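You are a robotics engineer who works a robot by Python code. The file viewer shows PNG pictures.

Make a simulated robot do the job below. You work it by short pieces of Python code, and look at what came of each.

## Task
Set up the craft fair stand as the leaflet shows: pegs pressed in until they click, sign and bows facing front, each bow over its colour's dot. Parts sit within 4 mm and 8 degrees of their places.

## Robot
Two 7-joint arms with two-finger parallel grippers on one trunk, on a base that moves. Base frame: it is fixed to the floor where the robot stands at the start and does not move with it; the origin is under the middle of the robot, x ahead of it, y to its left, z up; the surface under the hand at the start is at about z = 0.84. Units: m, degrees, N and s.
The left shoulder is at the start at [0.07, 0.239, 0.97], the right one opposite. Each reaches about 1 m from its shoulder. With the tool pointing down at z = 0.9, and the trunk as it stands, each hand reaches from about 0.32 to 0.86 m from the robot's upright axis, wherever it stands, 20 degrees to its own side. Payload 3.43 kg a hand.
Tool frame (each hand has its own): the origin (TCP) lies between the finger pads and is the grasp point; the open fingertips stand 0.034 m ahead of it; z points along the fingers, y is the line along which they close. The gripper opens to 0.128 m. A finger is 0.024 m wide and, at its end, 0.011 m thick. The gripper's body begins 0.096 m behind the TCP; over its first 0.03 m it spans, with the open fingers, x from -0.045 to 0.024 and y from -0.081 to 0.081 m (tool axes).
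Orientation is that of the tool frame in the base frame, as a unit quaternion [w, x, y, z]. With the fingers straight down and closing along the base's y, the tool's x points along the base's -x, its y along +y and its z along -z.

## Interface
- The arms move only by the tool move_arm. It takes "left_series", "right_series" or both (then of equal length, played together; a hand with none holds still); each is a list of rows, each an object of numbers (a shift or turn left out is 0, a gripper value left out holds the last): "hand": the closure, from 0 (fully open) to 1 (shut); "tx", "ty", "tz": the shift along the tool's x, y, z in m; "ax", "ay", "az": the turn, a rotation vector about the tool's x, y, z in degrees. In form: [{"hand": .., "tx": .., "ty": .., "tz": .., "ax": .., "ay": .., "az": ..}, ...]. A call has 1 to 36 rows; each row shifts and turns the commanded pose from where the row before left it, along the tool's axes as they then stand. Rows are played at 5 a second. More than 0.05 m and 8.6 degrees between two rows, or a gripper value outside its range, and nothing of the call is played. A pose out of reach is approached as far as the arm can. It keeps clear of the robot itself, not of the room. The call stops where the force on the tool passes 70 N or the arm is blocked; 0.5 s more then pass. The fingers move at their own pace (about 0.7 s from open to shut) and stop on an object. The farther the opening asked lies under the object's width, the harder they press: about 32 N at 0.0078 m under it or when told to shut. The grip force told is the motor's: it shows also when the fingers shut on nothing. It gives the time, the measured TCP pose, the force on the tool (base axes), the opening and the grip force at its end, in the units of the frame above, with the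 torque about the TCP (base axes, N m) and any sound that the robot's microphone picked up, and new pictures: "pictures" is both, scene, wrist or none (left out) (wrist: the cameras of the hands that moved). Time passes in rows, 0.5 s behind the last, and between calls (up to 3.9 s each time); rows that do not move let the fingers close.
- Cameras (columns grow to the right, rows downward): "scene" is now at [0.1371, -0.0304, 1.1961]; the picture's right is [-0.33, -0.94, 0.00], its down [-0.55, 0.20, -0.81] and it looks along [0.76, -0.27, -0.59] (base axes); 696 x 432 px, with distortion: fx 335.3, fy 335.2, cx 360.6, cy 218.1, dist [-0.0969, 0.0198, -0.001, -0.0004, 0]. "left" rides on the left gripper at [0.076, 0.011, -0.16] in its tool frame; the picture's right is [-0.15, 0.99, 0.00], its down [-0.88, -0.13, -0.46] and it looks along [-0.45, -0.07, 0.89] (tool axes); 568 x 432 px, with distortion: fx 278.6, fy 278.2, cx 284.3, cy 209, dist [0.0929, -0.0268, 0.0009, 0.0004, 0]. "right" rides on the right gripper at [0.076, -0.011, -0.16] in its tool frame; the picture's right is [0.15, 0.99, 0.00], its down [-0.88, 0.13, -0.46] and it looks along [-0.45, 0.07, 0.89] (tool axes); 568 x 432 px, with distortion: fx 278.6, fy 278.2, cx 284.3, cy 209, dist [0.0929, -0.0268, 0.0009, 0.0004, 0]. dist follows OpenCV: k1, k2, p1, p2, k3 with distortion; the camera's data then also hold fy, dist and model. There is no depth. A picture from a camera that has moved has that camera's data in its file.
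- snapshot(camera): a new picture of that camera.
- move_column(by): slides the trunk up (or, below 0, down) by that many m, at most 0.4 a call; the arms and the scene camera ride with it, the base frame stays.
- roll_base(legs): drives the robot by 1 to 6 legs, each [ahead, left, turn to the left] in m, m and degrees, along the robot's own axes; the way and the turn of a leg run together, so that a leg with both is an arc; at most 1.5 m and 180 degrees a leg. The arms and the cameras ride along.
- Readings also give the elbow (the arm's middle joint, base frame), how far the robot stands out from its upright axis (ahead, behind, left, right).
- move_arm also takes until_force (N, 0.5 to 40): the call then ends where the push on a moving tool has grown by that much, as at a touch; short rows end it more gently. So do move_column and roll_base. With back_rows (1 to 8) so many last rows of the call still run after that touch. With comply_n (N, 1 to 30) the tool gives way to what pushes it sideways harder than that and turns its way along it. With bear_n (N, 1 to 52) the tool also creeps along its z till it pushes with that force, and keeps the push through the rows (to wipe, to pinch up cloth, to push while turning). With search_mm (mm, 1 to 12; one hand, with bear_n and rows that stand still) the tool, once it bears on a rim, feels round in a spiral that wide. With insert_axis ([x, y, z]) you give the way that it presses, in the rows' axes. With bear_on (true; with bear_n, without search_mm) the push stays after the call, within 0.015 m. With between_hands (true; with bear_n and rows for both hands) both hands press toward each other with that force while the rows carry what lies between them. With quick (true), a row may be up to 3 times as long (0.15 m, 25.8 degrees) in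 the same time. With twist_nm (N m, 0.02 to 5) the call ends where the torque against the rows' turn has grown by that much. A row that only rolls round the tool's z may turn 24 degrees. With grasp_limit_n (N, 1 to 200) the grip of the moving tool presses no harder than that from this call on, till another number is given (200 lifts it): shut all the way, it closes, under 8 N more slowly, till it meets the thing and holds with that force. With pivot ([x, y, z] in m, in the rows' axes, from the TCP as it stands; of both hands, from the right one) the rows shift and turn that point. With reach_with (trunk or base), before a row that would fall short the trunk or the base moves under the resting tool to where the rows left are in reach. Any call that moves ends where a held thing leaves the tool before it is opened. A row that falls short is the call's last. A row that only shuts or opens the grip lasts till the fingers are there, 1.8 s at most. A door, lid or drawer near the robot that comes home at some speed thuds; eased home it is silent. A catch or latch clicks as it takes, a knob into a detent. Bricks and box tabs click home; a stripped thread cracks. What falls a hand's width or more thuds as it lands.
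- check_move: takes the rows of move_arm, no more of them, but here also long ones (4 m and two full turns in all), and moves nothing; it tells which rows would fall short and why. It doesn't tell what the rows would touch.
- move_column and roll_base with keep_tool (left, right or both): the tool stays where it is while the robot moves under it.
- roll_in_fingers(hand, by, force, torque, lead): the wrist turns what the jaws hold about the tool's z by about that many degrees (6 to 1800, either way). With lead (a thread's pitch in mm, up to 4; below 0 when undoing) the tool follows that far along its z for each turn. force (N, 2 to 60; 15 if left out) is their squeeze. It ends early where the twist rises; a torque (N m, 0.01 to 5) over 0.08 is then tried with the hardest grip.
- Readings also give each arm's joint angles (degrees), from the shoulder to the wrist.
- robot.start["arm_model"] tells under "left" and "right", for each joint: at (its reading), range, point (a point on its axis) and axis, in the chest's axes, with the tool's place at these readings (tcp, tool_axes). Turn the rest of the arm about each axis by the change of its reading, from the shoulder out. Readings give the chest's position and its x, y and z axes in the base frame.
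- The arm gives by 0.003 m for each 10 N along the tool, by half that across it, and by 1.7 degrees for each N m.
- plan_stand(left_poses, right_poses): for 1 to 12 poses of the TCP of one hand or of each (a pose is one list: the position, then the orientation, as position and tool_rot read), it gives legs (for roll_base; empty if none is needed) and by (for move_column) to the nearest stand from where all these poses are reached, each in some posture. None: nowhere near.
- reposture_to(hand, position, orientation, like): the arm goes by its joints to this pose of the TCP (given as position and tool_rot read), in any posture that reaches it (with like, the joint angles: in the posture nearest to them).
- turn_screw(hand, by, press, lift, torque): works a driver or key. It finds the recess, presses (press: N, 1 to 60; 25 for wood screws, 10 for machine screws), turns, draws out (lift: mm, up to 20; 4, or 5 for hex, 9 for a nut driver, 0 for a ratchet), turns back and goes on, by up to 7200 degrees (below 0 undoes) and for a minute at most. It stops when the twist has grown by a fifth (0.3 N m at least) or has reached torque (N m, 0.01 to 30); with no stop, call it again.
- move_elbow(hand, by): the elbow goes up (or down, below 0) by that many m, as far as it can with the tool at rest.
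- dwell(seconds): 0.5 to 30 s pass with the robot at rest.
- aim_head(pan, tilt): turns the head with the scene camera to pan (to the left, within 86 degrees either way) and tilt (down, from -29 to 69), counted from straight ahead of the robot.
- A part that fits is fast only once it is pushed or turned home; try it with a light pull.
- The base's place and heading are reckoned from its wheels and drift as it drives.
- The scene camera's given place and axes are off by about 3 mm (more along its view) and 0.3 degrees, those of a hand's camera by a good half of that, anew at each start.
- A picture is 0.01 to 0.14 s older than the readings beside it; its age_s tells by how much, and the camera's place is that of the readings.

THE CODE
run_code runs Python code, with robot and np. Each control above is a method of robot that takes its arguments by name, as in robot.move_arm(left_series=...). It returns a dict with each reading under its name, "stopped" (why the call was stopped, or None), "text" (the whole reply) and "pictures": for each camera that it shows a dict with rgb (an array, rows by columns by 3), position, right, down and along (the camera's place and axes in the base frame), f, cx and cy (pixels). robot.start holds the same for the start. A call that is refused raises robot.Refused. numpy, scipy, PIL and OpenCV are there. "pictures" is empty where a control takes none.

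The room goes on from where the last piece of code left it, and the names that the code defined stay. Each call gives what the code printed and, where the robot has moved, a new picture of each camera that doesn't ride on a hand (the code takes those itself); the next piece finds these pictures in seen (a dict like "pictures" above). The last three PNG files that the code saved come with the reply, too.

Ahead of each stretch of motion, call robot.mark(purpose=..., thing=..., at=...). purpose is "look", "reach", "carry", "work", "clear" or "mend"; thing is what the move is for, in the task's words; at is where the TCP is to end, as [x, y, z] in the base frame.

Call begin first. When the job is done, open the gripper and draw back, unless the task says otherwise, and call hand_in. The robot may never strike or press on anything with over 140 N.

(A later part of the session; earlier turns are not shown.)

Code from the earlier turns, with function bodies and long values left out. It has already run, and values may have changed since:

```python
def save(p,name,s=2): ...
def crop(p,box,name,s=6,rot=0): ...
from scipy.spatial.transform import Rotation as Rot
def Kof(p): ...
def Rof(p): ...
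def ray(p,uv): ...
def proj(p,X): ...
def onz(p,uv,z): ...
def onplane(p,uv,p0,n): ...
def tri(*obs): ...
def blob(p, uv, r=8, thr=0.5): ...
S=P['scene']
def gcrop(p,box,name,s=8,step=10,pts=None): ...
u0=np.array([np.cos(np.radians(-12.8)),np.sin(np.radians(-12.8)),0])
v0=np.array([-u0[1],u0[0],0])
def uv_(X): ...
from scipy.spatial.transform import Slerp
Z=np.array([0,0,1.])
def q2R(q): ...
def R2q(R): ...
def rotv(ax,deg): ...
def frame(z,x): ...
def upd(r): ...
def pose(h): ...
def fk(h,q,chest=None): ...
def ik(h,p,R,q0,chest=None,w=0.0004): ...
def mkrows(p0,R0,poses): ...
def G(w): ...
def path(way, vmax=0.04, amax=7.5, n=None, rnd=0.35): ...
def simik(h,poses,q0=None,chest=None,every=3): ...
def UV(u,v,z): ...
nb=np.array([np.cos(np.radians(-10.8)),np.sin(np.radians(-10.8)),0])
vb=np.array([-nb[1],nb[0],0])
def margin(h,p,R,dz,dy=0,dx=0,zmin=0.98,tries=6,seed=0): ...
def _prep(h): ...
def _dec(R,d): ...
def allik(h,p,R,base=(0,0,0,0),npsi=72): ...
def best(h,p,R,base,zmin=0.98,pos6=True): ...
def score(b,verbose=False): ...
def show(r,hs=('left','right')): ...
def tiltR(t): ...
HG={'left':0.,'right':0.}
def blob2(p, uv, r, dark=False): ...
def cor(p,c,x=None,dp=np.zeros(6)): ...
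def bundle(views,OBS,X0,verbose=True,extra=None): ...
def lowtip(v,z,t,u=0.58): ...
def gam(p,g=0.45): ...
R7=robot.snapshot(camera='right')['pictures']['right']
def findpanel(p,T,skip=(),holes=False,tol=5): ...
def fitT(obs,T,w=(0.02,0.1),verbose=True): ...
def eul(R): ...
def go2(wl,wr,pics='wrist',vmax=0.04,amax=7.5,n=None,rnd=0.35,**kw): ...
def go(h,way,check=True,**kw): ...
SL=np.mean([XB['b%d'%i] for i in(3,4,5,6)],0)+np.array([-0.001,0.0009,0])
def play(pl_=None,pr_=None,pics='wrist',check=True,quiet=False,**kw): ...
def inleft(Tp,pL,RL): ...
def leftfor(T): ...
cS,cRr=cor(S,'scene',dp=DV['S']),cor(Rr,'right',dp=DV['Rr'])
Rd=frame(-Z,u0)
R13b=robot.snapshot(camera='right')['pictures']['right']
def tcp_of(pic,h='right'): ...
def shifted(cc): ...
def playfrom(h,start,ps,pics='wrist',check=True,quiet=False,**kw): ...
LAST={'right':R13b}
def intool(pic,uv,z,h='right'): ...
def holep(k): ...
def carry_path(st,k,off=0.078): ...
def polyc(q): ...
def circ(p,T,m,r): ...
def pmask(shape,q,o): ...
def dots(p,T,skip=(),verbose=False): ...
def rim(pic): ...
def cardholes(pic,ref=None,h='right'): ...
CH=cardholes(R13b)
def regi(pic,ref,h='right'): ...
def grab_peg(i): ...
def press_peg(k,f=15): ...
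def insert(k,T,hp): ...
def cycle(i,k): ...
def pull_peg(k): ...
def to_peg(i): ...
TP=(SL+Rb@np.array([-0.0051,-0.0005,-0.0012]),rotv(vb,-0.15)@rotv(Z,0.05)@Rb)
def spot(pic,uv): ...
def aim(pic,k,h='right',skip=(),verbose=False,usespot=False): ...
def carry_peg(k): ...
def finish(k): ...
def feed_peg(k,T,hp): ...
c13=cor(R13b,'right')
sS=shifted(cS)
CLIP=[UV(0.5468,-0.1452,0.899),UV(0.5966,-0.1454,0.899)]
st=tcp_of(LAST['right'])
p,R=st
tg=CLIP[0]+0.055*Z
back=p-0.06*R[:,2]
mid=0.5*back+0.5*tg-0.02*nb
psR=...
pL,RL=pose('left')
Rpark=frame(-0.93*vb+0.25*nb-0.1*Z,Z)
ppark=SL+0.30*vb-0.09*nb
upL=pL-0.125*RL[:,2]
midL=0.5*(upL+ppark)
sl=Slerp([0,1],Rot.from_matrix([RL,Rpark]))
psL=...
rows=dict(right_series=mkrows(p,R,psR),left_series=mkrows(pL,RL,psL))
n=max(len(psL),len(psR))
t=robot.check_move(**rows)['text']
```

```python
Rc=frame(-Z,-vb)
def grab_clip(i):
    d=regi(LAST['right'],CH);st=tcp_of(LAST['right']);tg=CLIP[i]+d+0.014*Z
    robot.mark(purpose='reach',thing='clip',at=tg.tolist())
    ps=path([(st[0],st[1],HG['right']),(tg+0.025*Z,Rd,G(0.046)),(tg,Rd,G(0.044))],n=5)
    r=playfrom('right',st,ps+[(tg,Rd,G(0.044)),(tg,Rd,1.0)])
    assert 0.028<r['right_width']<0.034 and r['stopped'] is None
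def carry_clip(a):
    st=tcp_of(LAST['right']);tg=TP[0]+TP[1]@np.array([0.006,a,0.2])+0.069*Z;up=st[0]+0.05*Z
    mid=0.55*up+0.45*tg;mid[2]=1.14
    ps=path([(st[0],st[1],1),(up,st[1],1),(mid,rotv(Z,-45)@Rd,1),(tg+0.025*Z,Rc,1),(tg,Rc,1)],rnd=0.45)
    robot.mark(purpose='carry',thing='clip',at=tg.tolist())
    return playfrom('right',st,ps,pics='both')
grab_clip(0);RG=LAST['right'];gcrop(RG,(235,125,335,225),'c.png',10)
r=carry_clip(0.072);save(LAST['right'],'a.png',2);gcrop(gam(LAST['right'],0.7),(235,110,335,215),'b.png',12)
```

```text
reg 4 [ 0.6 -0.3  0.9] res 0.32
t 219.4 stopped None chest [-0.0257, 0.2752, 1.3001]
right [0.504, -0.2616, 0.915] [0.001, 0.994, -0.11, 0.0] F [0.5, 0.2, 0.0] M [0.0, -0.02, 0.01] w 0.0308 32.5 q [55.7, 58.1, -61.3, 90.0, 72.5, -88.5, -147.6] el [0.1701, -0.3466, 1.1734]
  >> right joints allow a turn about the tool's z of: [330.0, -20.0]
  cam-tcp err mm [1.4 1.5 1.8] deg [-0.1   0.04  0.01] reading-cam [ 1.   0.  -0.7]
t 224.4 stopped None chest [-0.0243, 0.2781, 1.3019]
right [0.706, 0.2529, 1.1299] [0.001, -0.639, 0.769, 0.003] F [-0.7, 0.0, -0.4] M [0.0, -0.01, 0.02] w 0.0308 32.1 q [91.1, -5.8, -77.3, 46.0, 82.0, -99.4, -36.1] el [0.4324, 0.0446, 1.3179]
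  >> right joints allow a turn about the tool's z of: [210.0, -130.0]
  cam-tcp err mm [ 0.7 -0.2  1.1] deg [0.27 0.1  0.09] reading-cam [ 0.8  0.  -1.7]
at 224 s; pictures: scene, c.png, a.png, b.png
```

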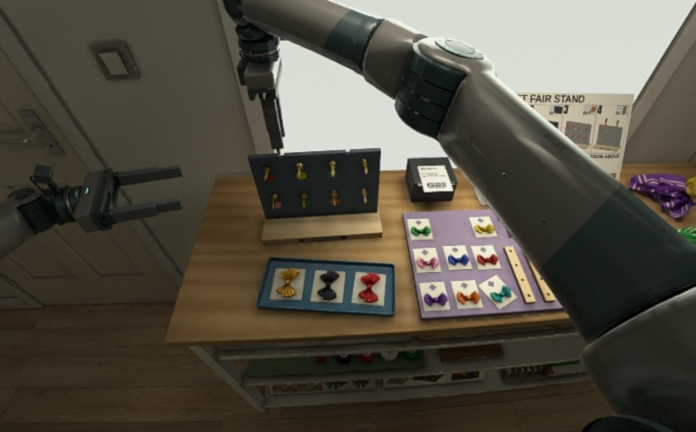

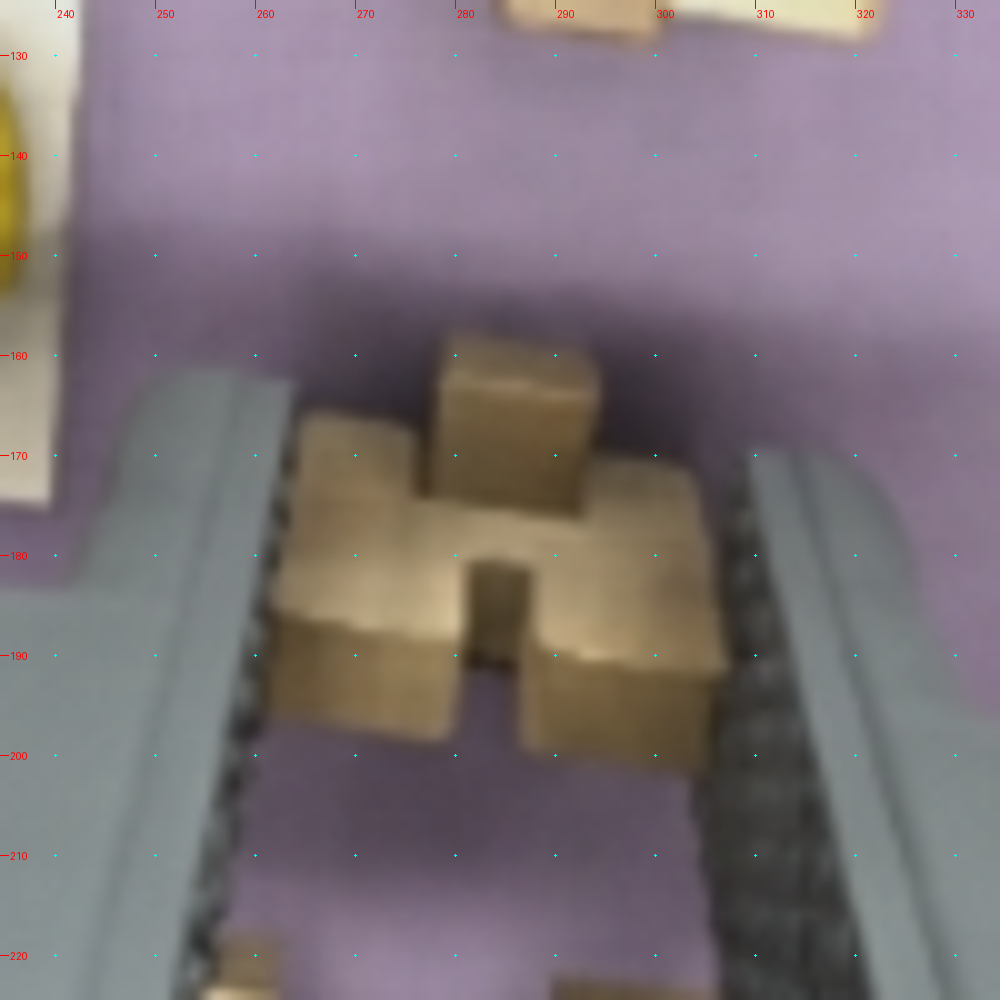

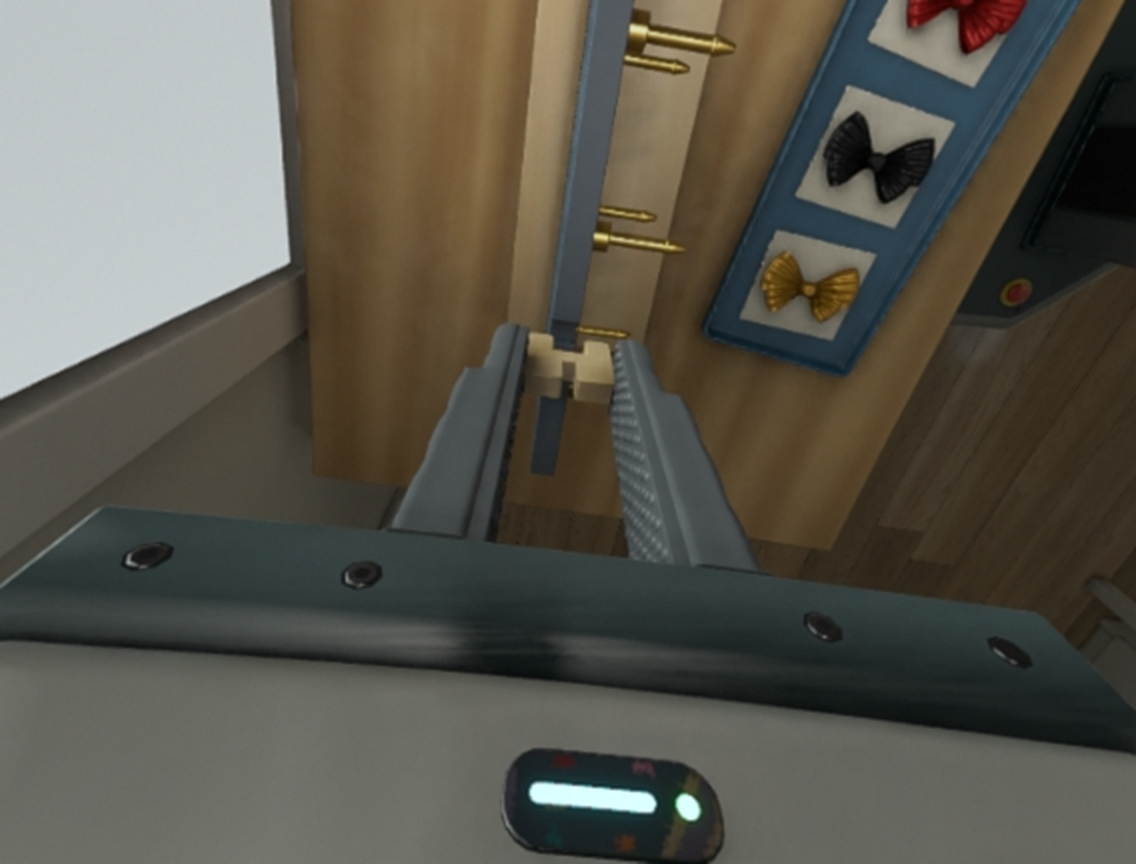

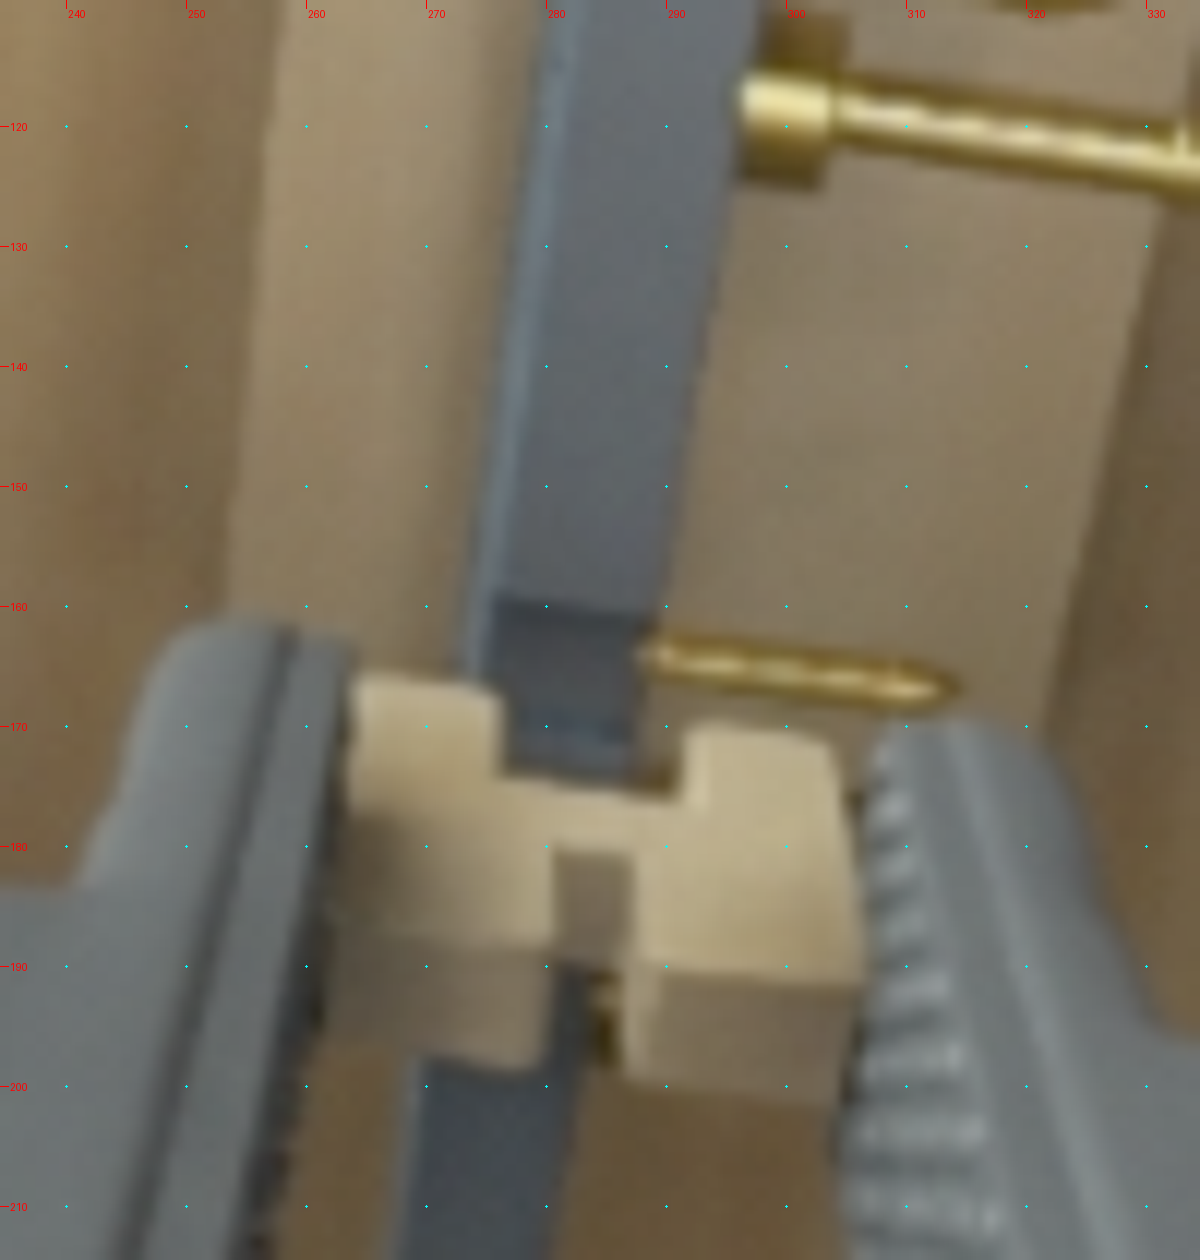

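```python
pic=LAST['right'];p,R=tcp_of(pic);zt_=p[2]-(TP[0][2]+0.2);print('panel top z_tool',zt_)
for nm,a in[('notch near back',(275.7,159.2)),('notch near front',(289.5,161)),('notch far back',(274.5,169.3)),('notch far front',(287.5,171)),('edge back',(283,110)),('edge front',(298,110)),('end back',(265.7,235.5)),('end front',(276.5,237))]: print(nm,np.round(intool(pic,a,zt_)*1000,1))
for nm,a,z in[('top FL',(262,185.7),.016),('top FR',(306.5,191.7),.016),('top BL',(261,196.5),.016),('top BR',(304,201.7),.016),('foot L',(264,165.6),.058),('foot Li',(276.3,167),.058),('foot Ri',(291.5,169.8),.058),('foot R',(303.7,171.2),.058)]: print(nm,np.round(intool(pic,a,z)*1000,1))
L7=robot.snapshot(camera='left')['pictures']['left'];cl=cor(L7,'left')
def onp(*m): return TP[0]+TP[1]@np.array(m)
pts=[onp(d,a,0.2) for d in(0,0.012) for a in(0.144,0.0765,0.0675,-0.144)]+[p+R@np.array([0.0,y,0.058]) for y in(-.016,.016)]
gcrop(gam(L7,0.7),(225,70,315,160),'a.png',12,pts=proj(cl,pts))
Sx=seen['scene'];gcrop(gam(Sx,0.7),(240,120,320,185),'b.png',14,pts=proj(cor(Sx,'scene'),pts))
```

```text
panel top z_tool 0.07012184000171184
notch near back [ 4.7 -8.1 70.1]
notch near front [ 4.9  3.6 70.1]
notch far back [-4.3 -7.9 70.1]
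notch far front [-4.1  3.3 70.1]
edge back [44.2 -7.8 70.1]
edge front [45.9  3.7 70.1]
end back [-72.4  -7.4  70.1]
end front [-72.6   3.2  70.1]
top FL [  2.  -15.6  16. ]
top FR [ 2.2 14.9 16. ]
top BL [ -6.  -15.4  16. ]
top BR [-5.6 14.6 16. ]
foot L [  1.8 -16.9  58. ]
foot Li [ 2.1 -7.  58. ]
foot Ri [ 1.6  5.6 58. ]
foot R [ 1.9 15.6 58. ]
at 224 s; pictures: a.png, b.png
```

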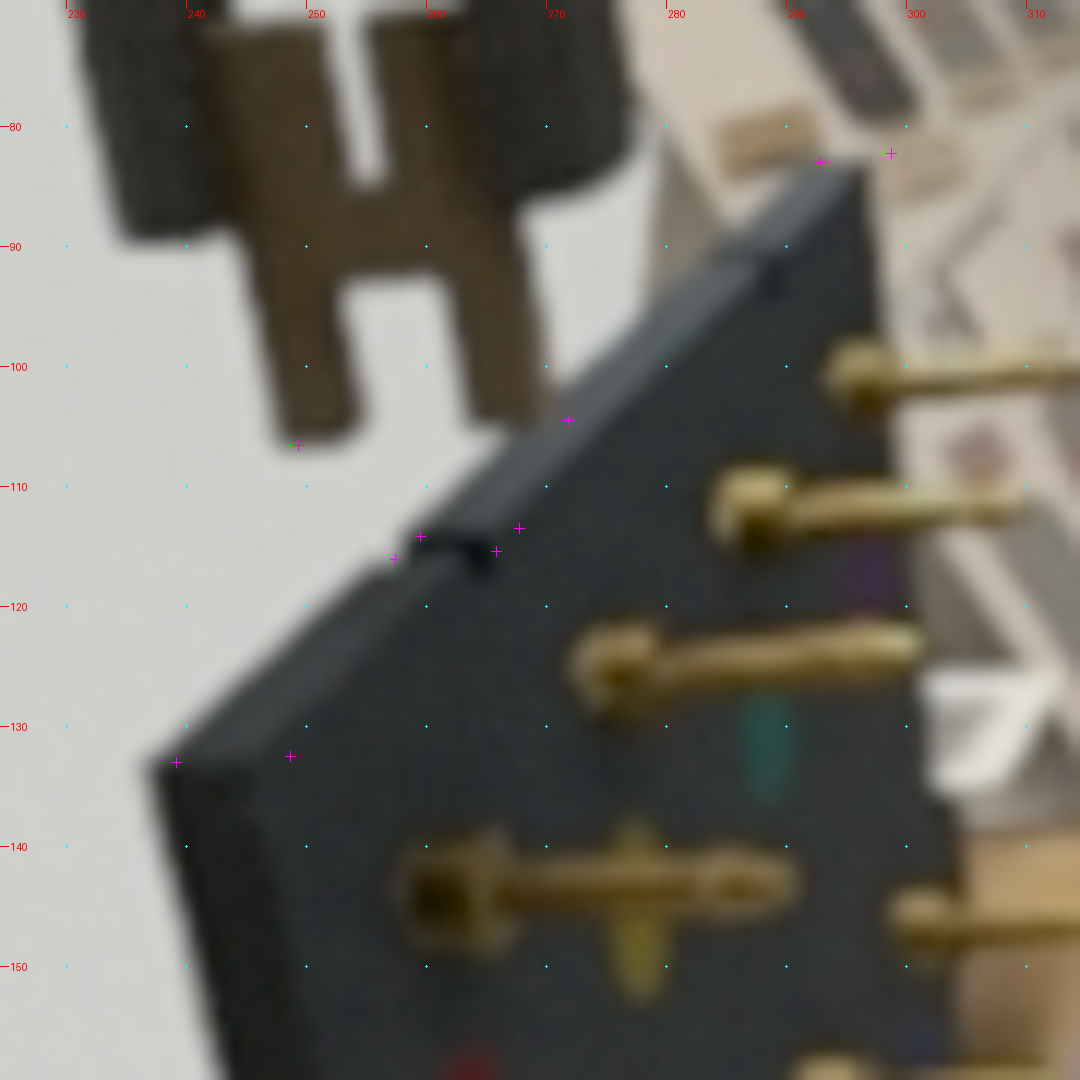

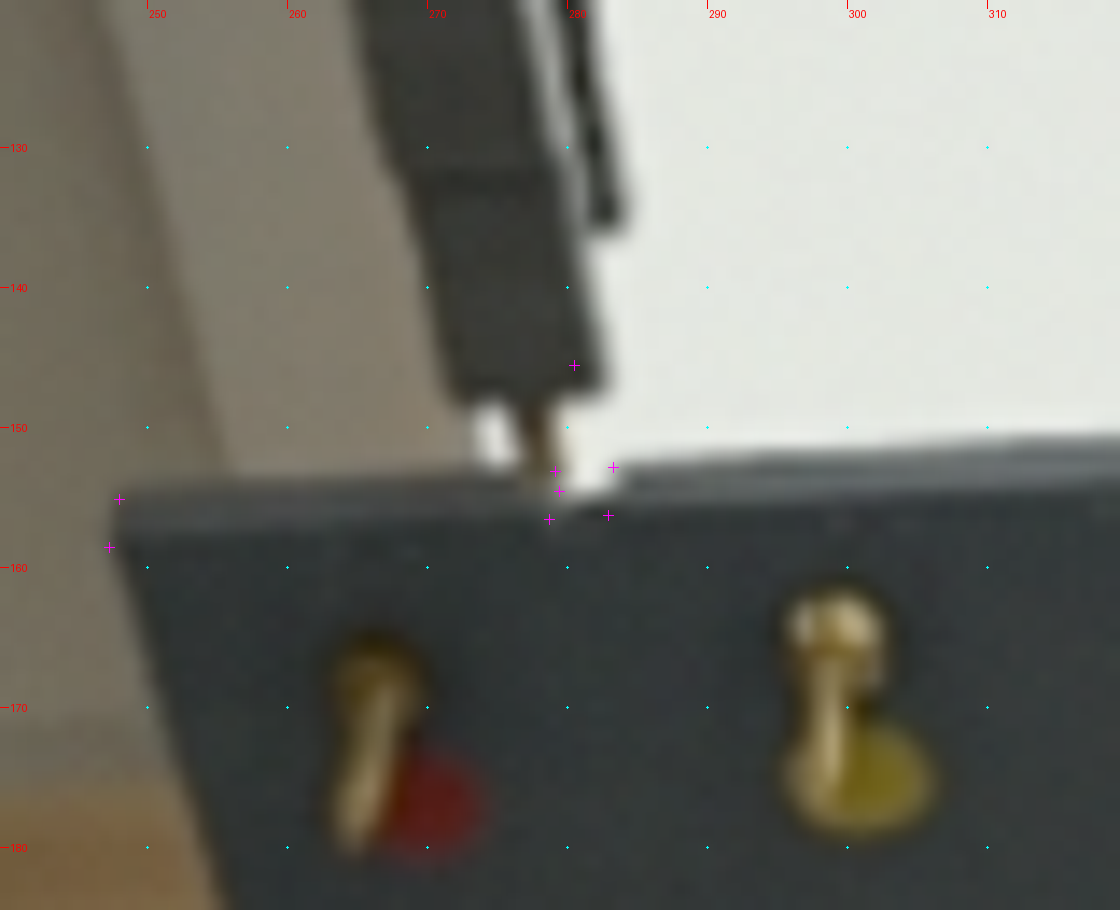

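```python
def lower(dx,dy,depths,f=6,thing='clip',pics='wrist',dR=None):
    p,R=tcp_of(LAST['right']);p1=p+R@np.array([dx,dy,0]);R1=R if dR is None else dR@R
    ps=[(p1-d*Z,R1,None) for d in depths]
    robot.mark(purpose='carry',thing=thing,at=ps[-1][0].tolist())
    r=playfrom('right',(p,R),ps,until_force=f,pics=pics);print('  went down',np.round((p-tcp_of(LAST['right'])[0])*1000,1));return r
r=lower(0.0023,-0.0016,[0.003,0.006,0.009,0.012,0.015,0.019,0.023,0.026,0.029,0.032,0.034,0.036])
gcrop(gam(LAST['right'],0.7),(235,110,335,215),'b.png',10)
L7=robot.snapshot(camera='left')['pictures']['left'];gcrop(gam(L7,0.7),(225,70,315,160),'a.png',10)
```

```text
t 227.0 stopped None chest [-0.0237, 0.2769, 1.2961]
right [0.7075, 0.251, 1.0962] [0.002, -0.639, 0.769, 0.003] F [0.7, 0.8, 3.4] M [0.02, 0.0, -0.01] w 0.0308 32.2 q [89.8, -4.9, -80.6, 47.0, 83.5, -96.2, -35.7] el [0.4349, 0.0378, 1.3009]
  >> right joints allow a turn about the tool's z of: [210.0, -130.0]
  cam-tcp err mm [-0.4 -0.3  1.6] deg [0.11 0.07 0.1 ] reading-cam [ 1.5  1.  -0.9]
  went down [-0.8  2.9 34.5]
at 227 s; pictures: scene, b.png, a.png
```

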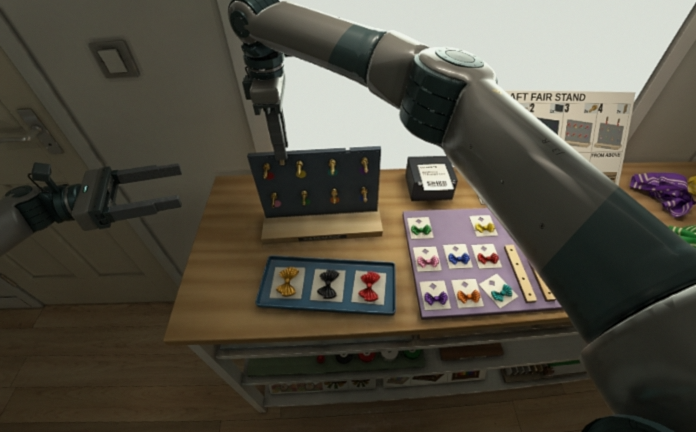

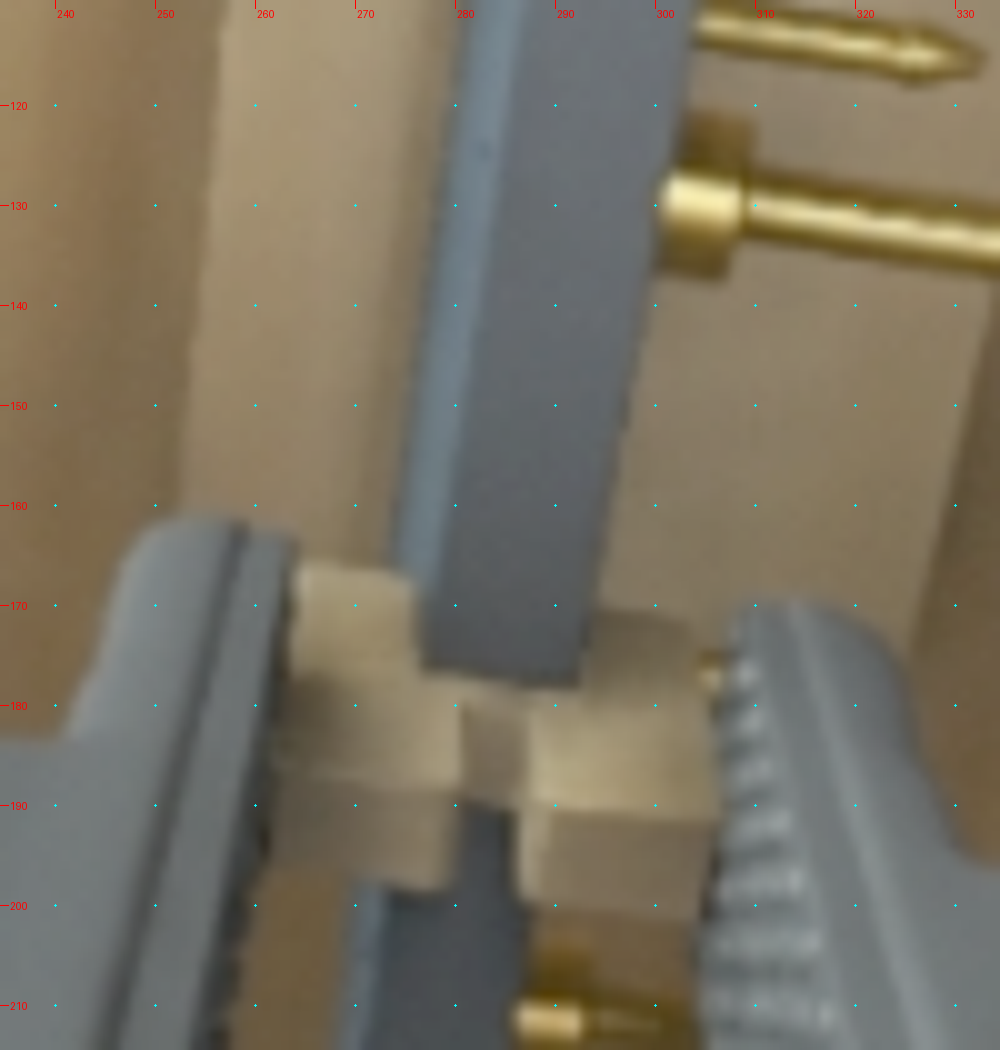

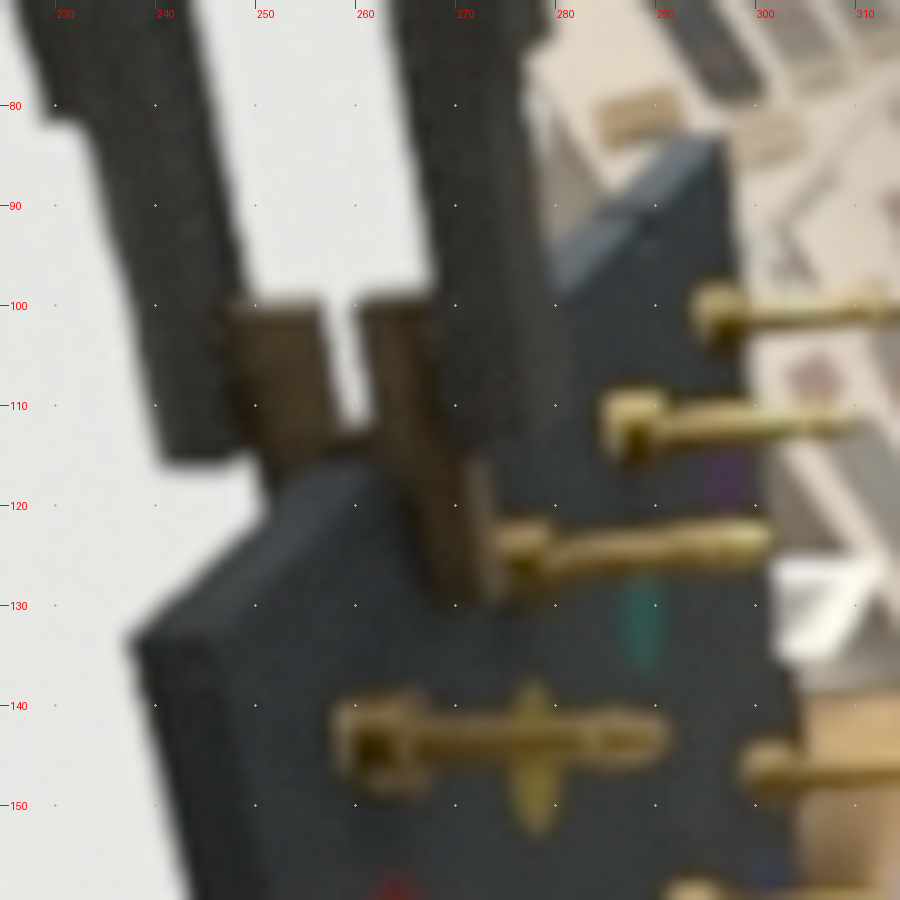

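```python
p,R=tcp_of(LAST['right']);robot.mark(purpose='work',thing='clip',at=p.tolist())
r=upd(robot.move_arm(right_series=[{'tz':0}]*5,bear_n=14,pictures='wrist'));LAST['right']=r['pictures']['right'];show(r,('right',))
print('down',(p-tcp_of(LAST['right'])[0])*1000)
gcrop(gam(LAST['right'],0.7),(235,110,335,215),'b.png',10)
L8=robot.snapshot(camera='left')['pictures']['left'];gcrop(gam(L8,0.7),(225,70,315,160),'a.png',10)
```

```text
t 228.2 stopped None chest [-0.0249, 0.2779, 1.2965]
right [0.707, 0.251, 1.0961] [0.004, -0.64, 0.769, 0.001] F [0.9, 1.1, 13.5] M [0.01, -0.03, 0.01] w 0.0308 32.1 q [89.6, -5.0, -80.5, 46.9, 83.2, -96.1, -35.8] el [0.4372, 0.0385, 1.3001]
  >> right joints allow a turn about the tool's z of: [210.0, -130.0]
down [ 0.71   -0.5626  0.8969]
at 228 s; pictures: scene, b.png, a.png
```

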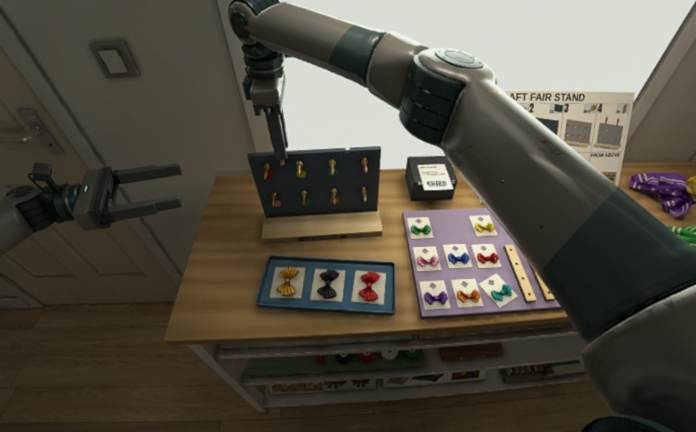

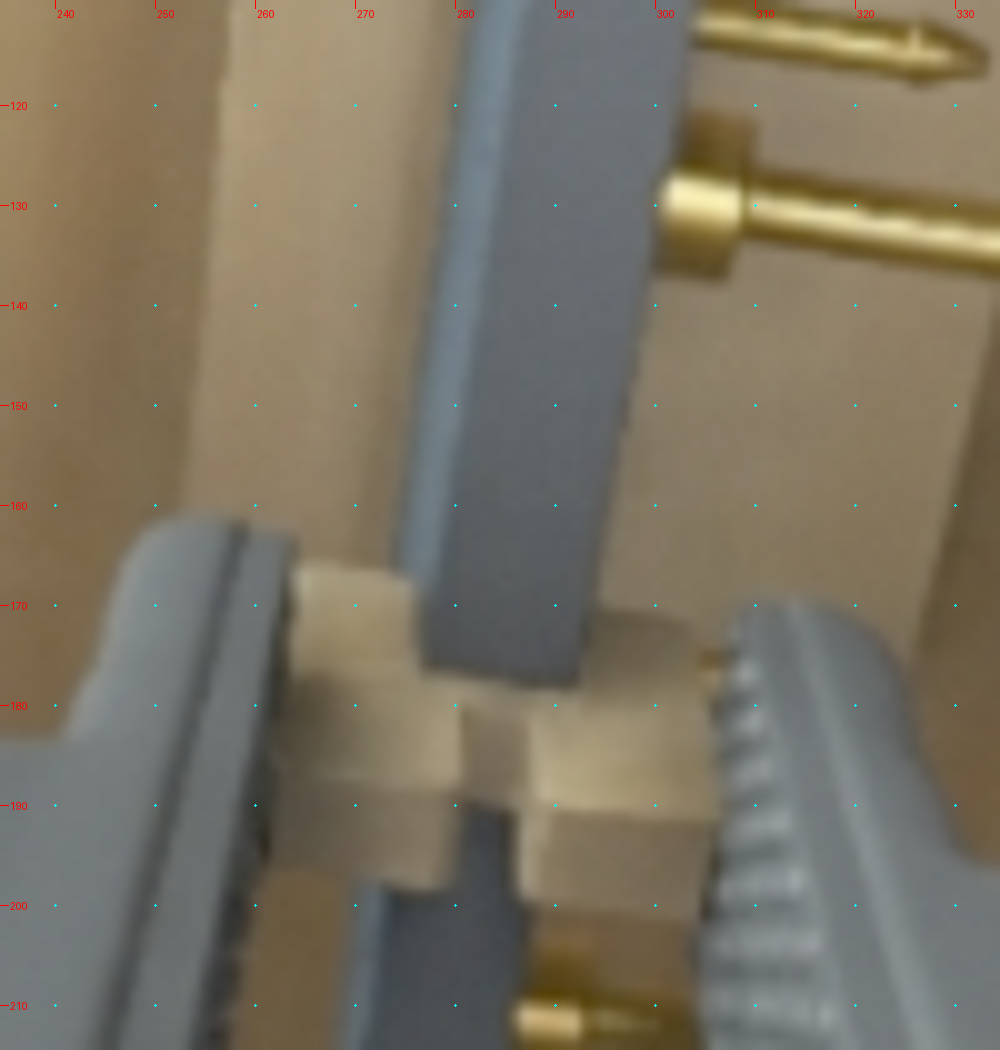

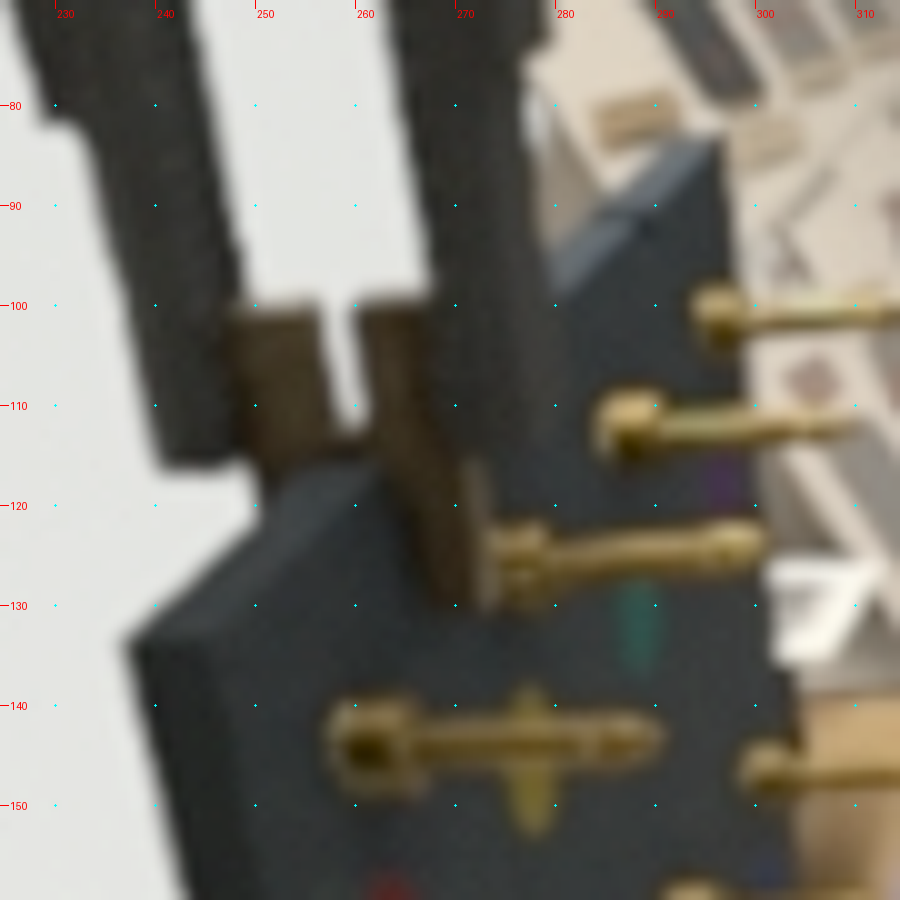

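```python
def release_to(tg,Rt,gopen,gend,relax=0.004,upd_=0.055,thing='clip',midz=1.14,pics='wrist'):
    p,R=tcp_of(LAST['right']);p1=p+relax*Z;up=p1+upd_*Z;mid=0.45*up+0.55*tg;mid[2]=midz
    sl=Slerp([0,1],Rot.from_matrix([R,Rt]))
    ps=[(p1,R,None),(p1,R,gopen),(p1,R,gopen)]+path([(p1,R,gopen),(up,R,gopen),(mid,sl(0.55).as_matrix(),gend),(tg+0.03*Z,Rt,gend),(tg,Rt,gend)],rnd=0.4)
    robot.mark(purpose='reach',thing=thing,at=tg.tolist())
    return playfrom('right',(p,R),ps,pics=pics)
r=release_to(CLIP[1]+0.051*Z,Rd,G(0.046),G(0.05),upd_=0.04)
R20=LAST['right']
grab_clip(1)
r=carry_clip(-0.072);save(LAST['right'],'a.png',2);gcrop(gam(LAST['right'],0.7),(235,110,335,215),'b.png',12)
L8=robot.snapshot(camera='left')['pictures']['left'];gcrop(gam(L8,0.7),(225,50,315,140),'c.png',10)
```

```text
t 234.0 stopped None chest [-0.025, 0.2751, 1.2952]
right [0.5465, -0.2753, 0.945] [0.003, 0.994, -0.112, -0.002] F [0.9, 0.7, -0.2] M [-0.05, 0.0, 0.0] w 0.05 0.1 q [73.7, 55.9, -81.3, 81.2, 81.3, -84.0, -149.9] el [0.2141, -0.3398, 1.2273]
  >> right joints allow a turn about the tool's z of: [320.0, -20.0]
  cam-tcp err mm [-2.5 -1.3 -4.7] deg [-0.54  0.29 -0.17] reading-cam [-0.5 -0.  -0.3]
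  reg 4 [ 1.  -0.3 -0.5] res 3.25
t 236.2 stopped None chest [-0.0253, 0.275, 1.2952]
right [0.5508, -0.2739, 0.914] [0.001, 0.994, -0.113, -0.002] F [-0.7, -2.8, 2.6] M [-0.03, 0.02, -0.01] w 0.0308 31.9 q [70.9, 54.3, -81.3, 78.2, 80.6, -81.0, -151.1] el [0.2191, -0.333, 1.2127]
  >> right joints allow a turn about the tool's z of: [320.0, -20.0]
  cam-tcp err mm [1.7 1.  3.1] deg [-0.02  0.21 -0.35] reading-cam [-1.5 -0.7 -1.6]
t 240.8 stopped None chest [-0.0248, 0.2776, 1.2922]
right [0.6759, 0.1127, 1.132] [0.003, -0.642, 0.767, 0.0] F [-0.7, 0.7, -0.6] M [0.01, -0.01, 0.01] w 0.0308 32.3 q [90.8, 14.6, -78.2, 68.8, 86.1, -100.8, -33.8] el [0.4145, -0.1063, 1.3042]
  >> right joints allow a turn about the tool's z of: [210.0, -130.0]
  cam-tcp err mm [-3.7 -0.1  1.7] deg [ 0.22 -0.35  0.36] reading-cam [ 2.   1.2 -0.1]
at 241 s; pictures: scene, a.png, b.png, c.png
```

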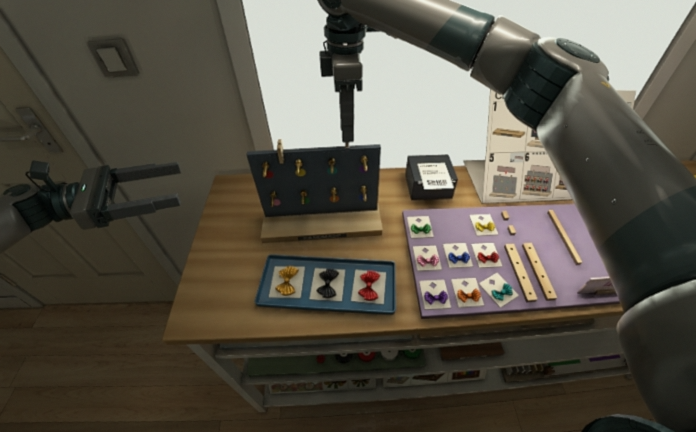

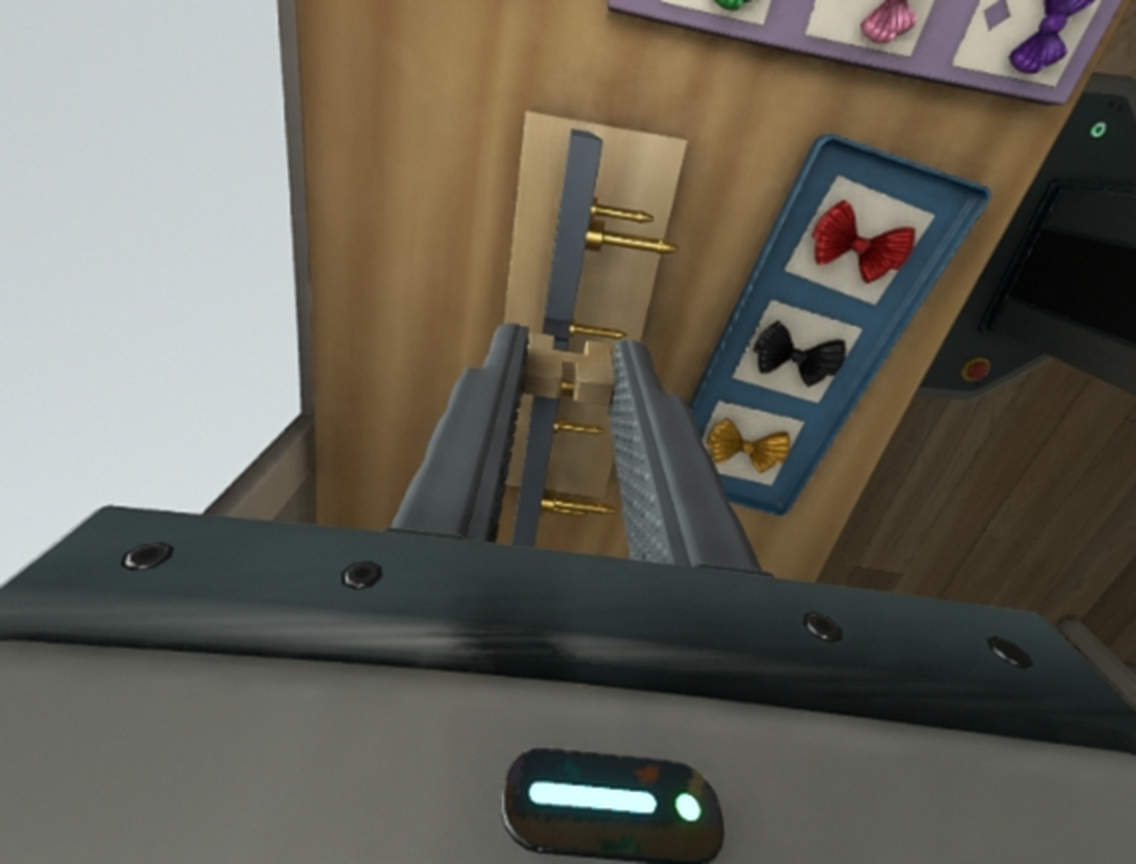

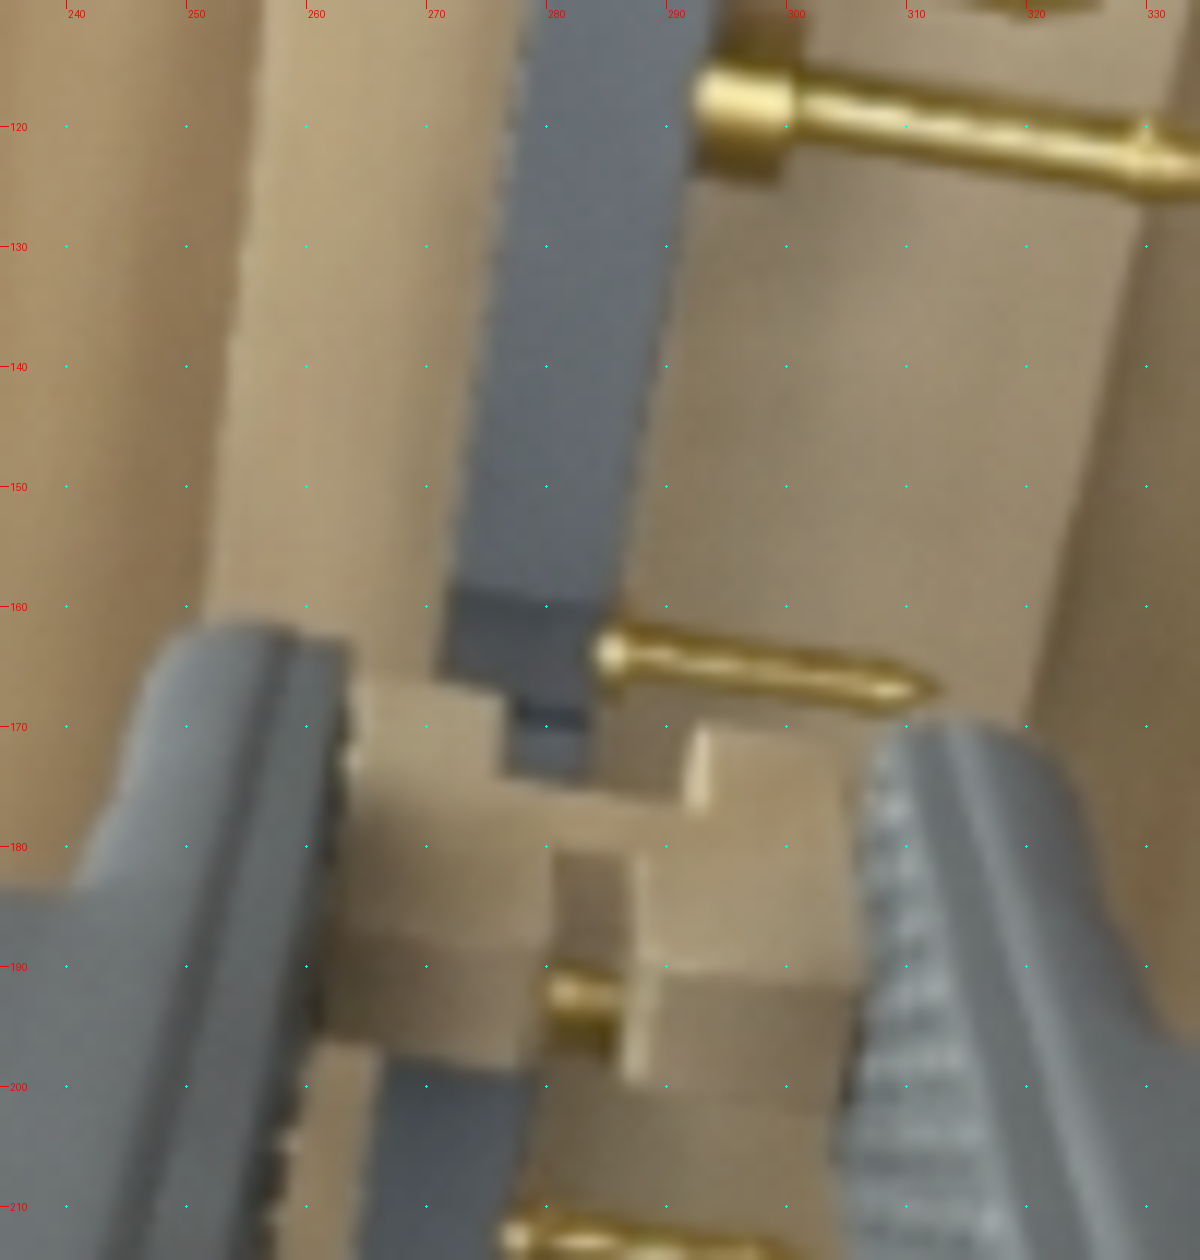

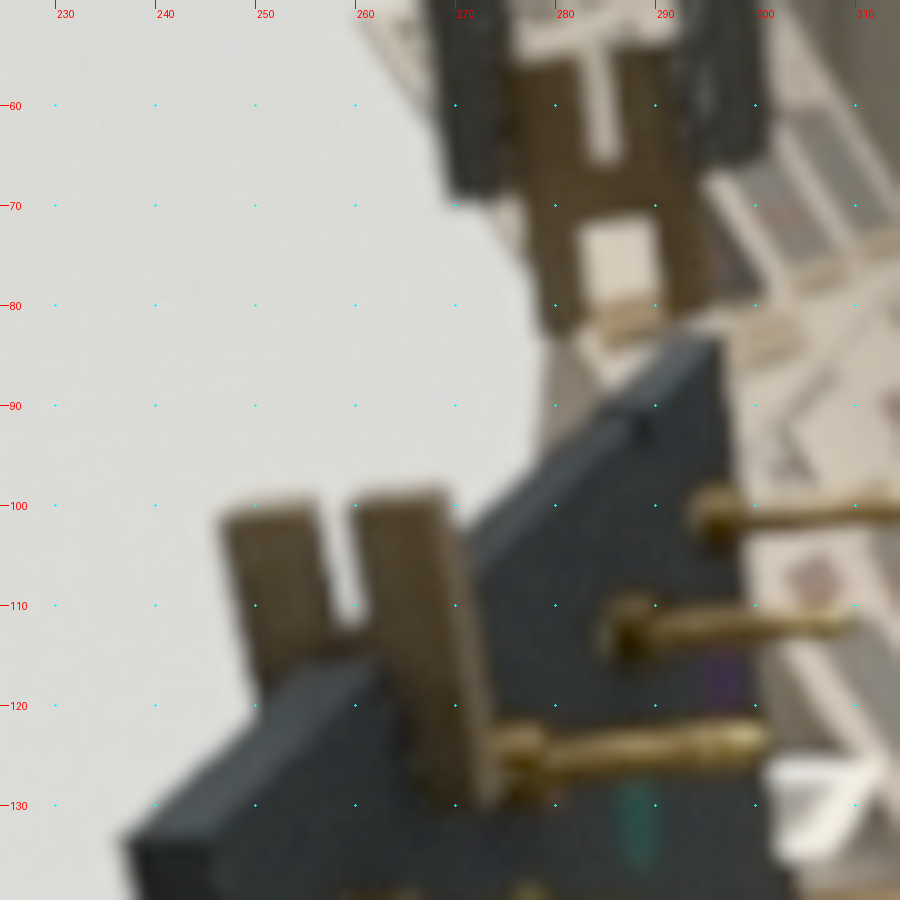

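```python
pic=LAST['right'];p,R=tcp_of(pic);zt_=p[2]-(TP[0][2]+0.2);print(zt_)
q=np.array([intool(pic,a,zt_) for a in[(272,158.3),(286,160.3),(270.8,168.4),(283.8,170.3)]]);print(q*1000)
e=intool(pic,(293.5,110),zt_)-intool(pic,(272.3,235),zt_);print('yaw',np.degrees(np.arctan2(e[1],e[0])))
m=q.mean(0);dx=m[0]+0.002;dy=m[1]+0.00065;print(dx,dy)
r=lower(dx,dy,[0.003,0.006,0.009,0.012,0.015,0.019,0.023,0.026,0.029,0.032,0.035,0.037],dR=rotv(Z,-0.25))
gcrop(gam(LAST['right'],0.7),(235,110,335,215),'b.png',8)
if p[2]-tcp_of(LAST['right'])[0][2]>0.033:
    p,R=tcp_of(LAST['right']);robot.mark(purpose='work',thing='clip',at=p.tolist())
    r=upd(robot.move_arm(right_series=[{'tz':0}]*5,bear_n=14,pictures='wrist'));LAST['right']=r['pictures']['right'];show(r,('right',))
    gcrop(gam(LAST['right'],0.7),(235,110,335,215),'c.png',8)
L8=robot.snapshot(camera='left')['pictures']['left'];gcrop(gam(L8,0.7),(225,50,315,140),'a.png',10)
```

```text
0.070675742964736
[[  4.8404 -11.3047  70.6757]
 [  4.8843   0.6334  70.6757]
 [ -4.1443 -11.1878  70.6757]
 [ -4.1726   0.1054  70.6757]]
yaw 0.7179717636560767
0.00235196370024947 -0.004788416163822242
t 243.8 stopped None chest [-0.0245, 0.277, 1.2925]
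right [0.6781, 0.1097, 1.0962] [0.004, -0.638, 0.77, -0.001] F [0.2, -1.2, 4.0] M [0.02, -0.07, 0.0] w 0.0308 32.1 q [88.0, 14.8, -78.8, 68.7, 84.0, -98.5, -34.0] el [0.4123, -0.1069, 1.2836]
  >> right joints allow a turn about the tool's z of: [210.0, -130.0]
  cam-tcp err mm [-0.8  1.4  0.3] deg [ 0.08 -0.05 -0.17] reading-cam [ 0.7 -0.   0.7]
  went down [-3.5  1.8 36.7]
t 244.9 stopped None chest [-0.0265, 0.2785, 1.2921]
right [0.6785, 0.1096, 1.096] [0.006, -0.637, 0.77, -0.001] F [-0.3, -0.5, 14.6] M [-0.03, -0.01, 0.0] w 0.0308 31.8 q [87.9, 14.7, -78.8, 68.4, 83.8, -98.4, -34.2] el [0.4136, -0.1043, 1.2854]
  >> right joints allow a turn about the tool's z of: [210.0, -130.0]
at 245 s; pictures: scene, b.png, c.png, a.png
```

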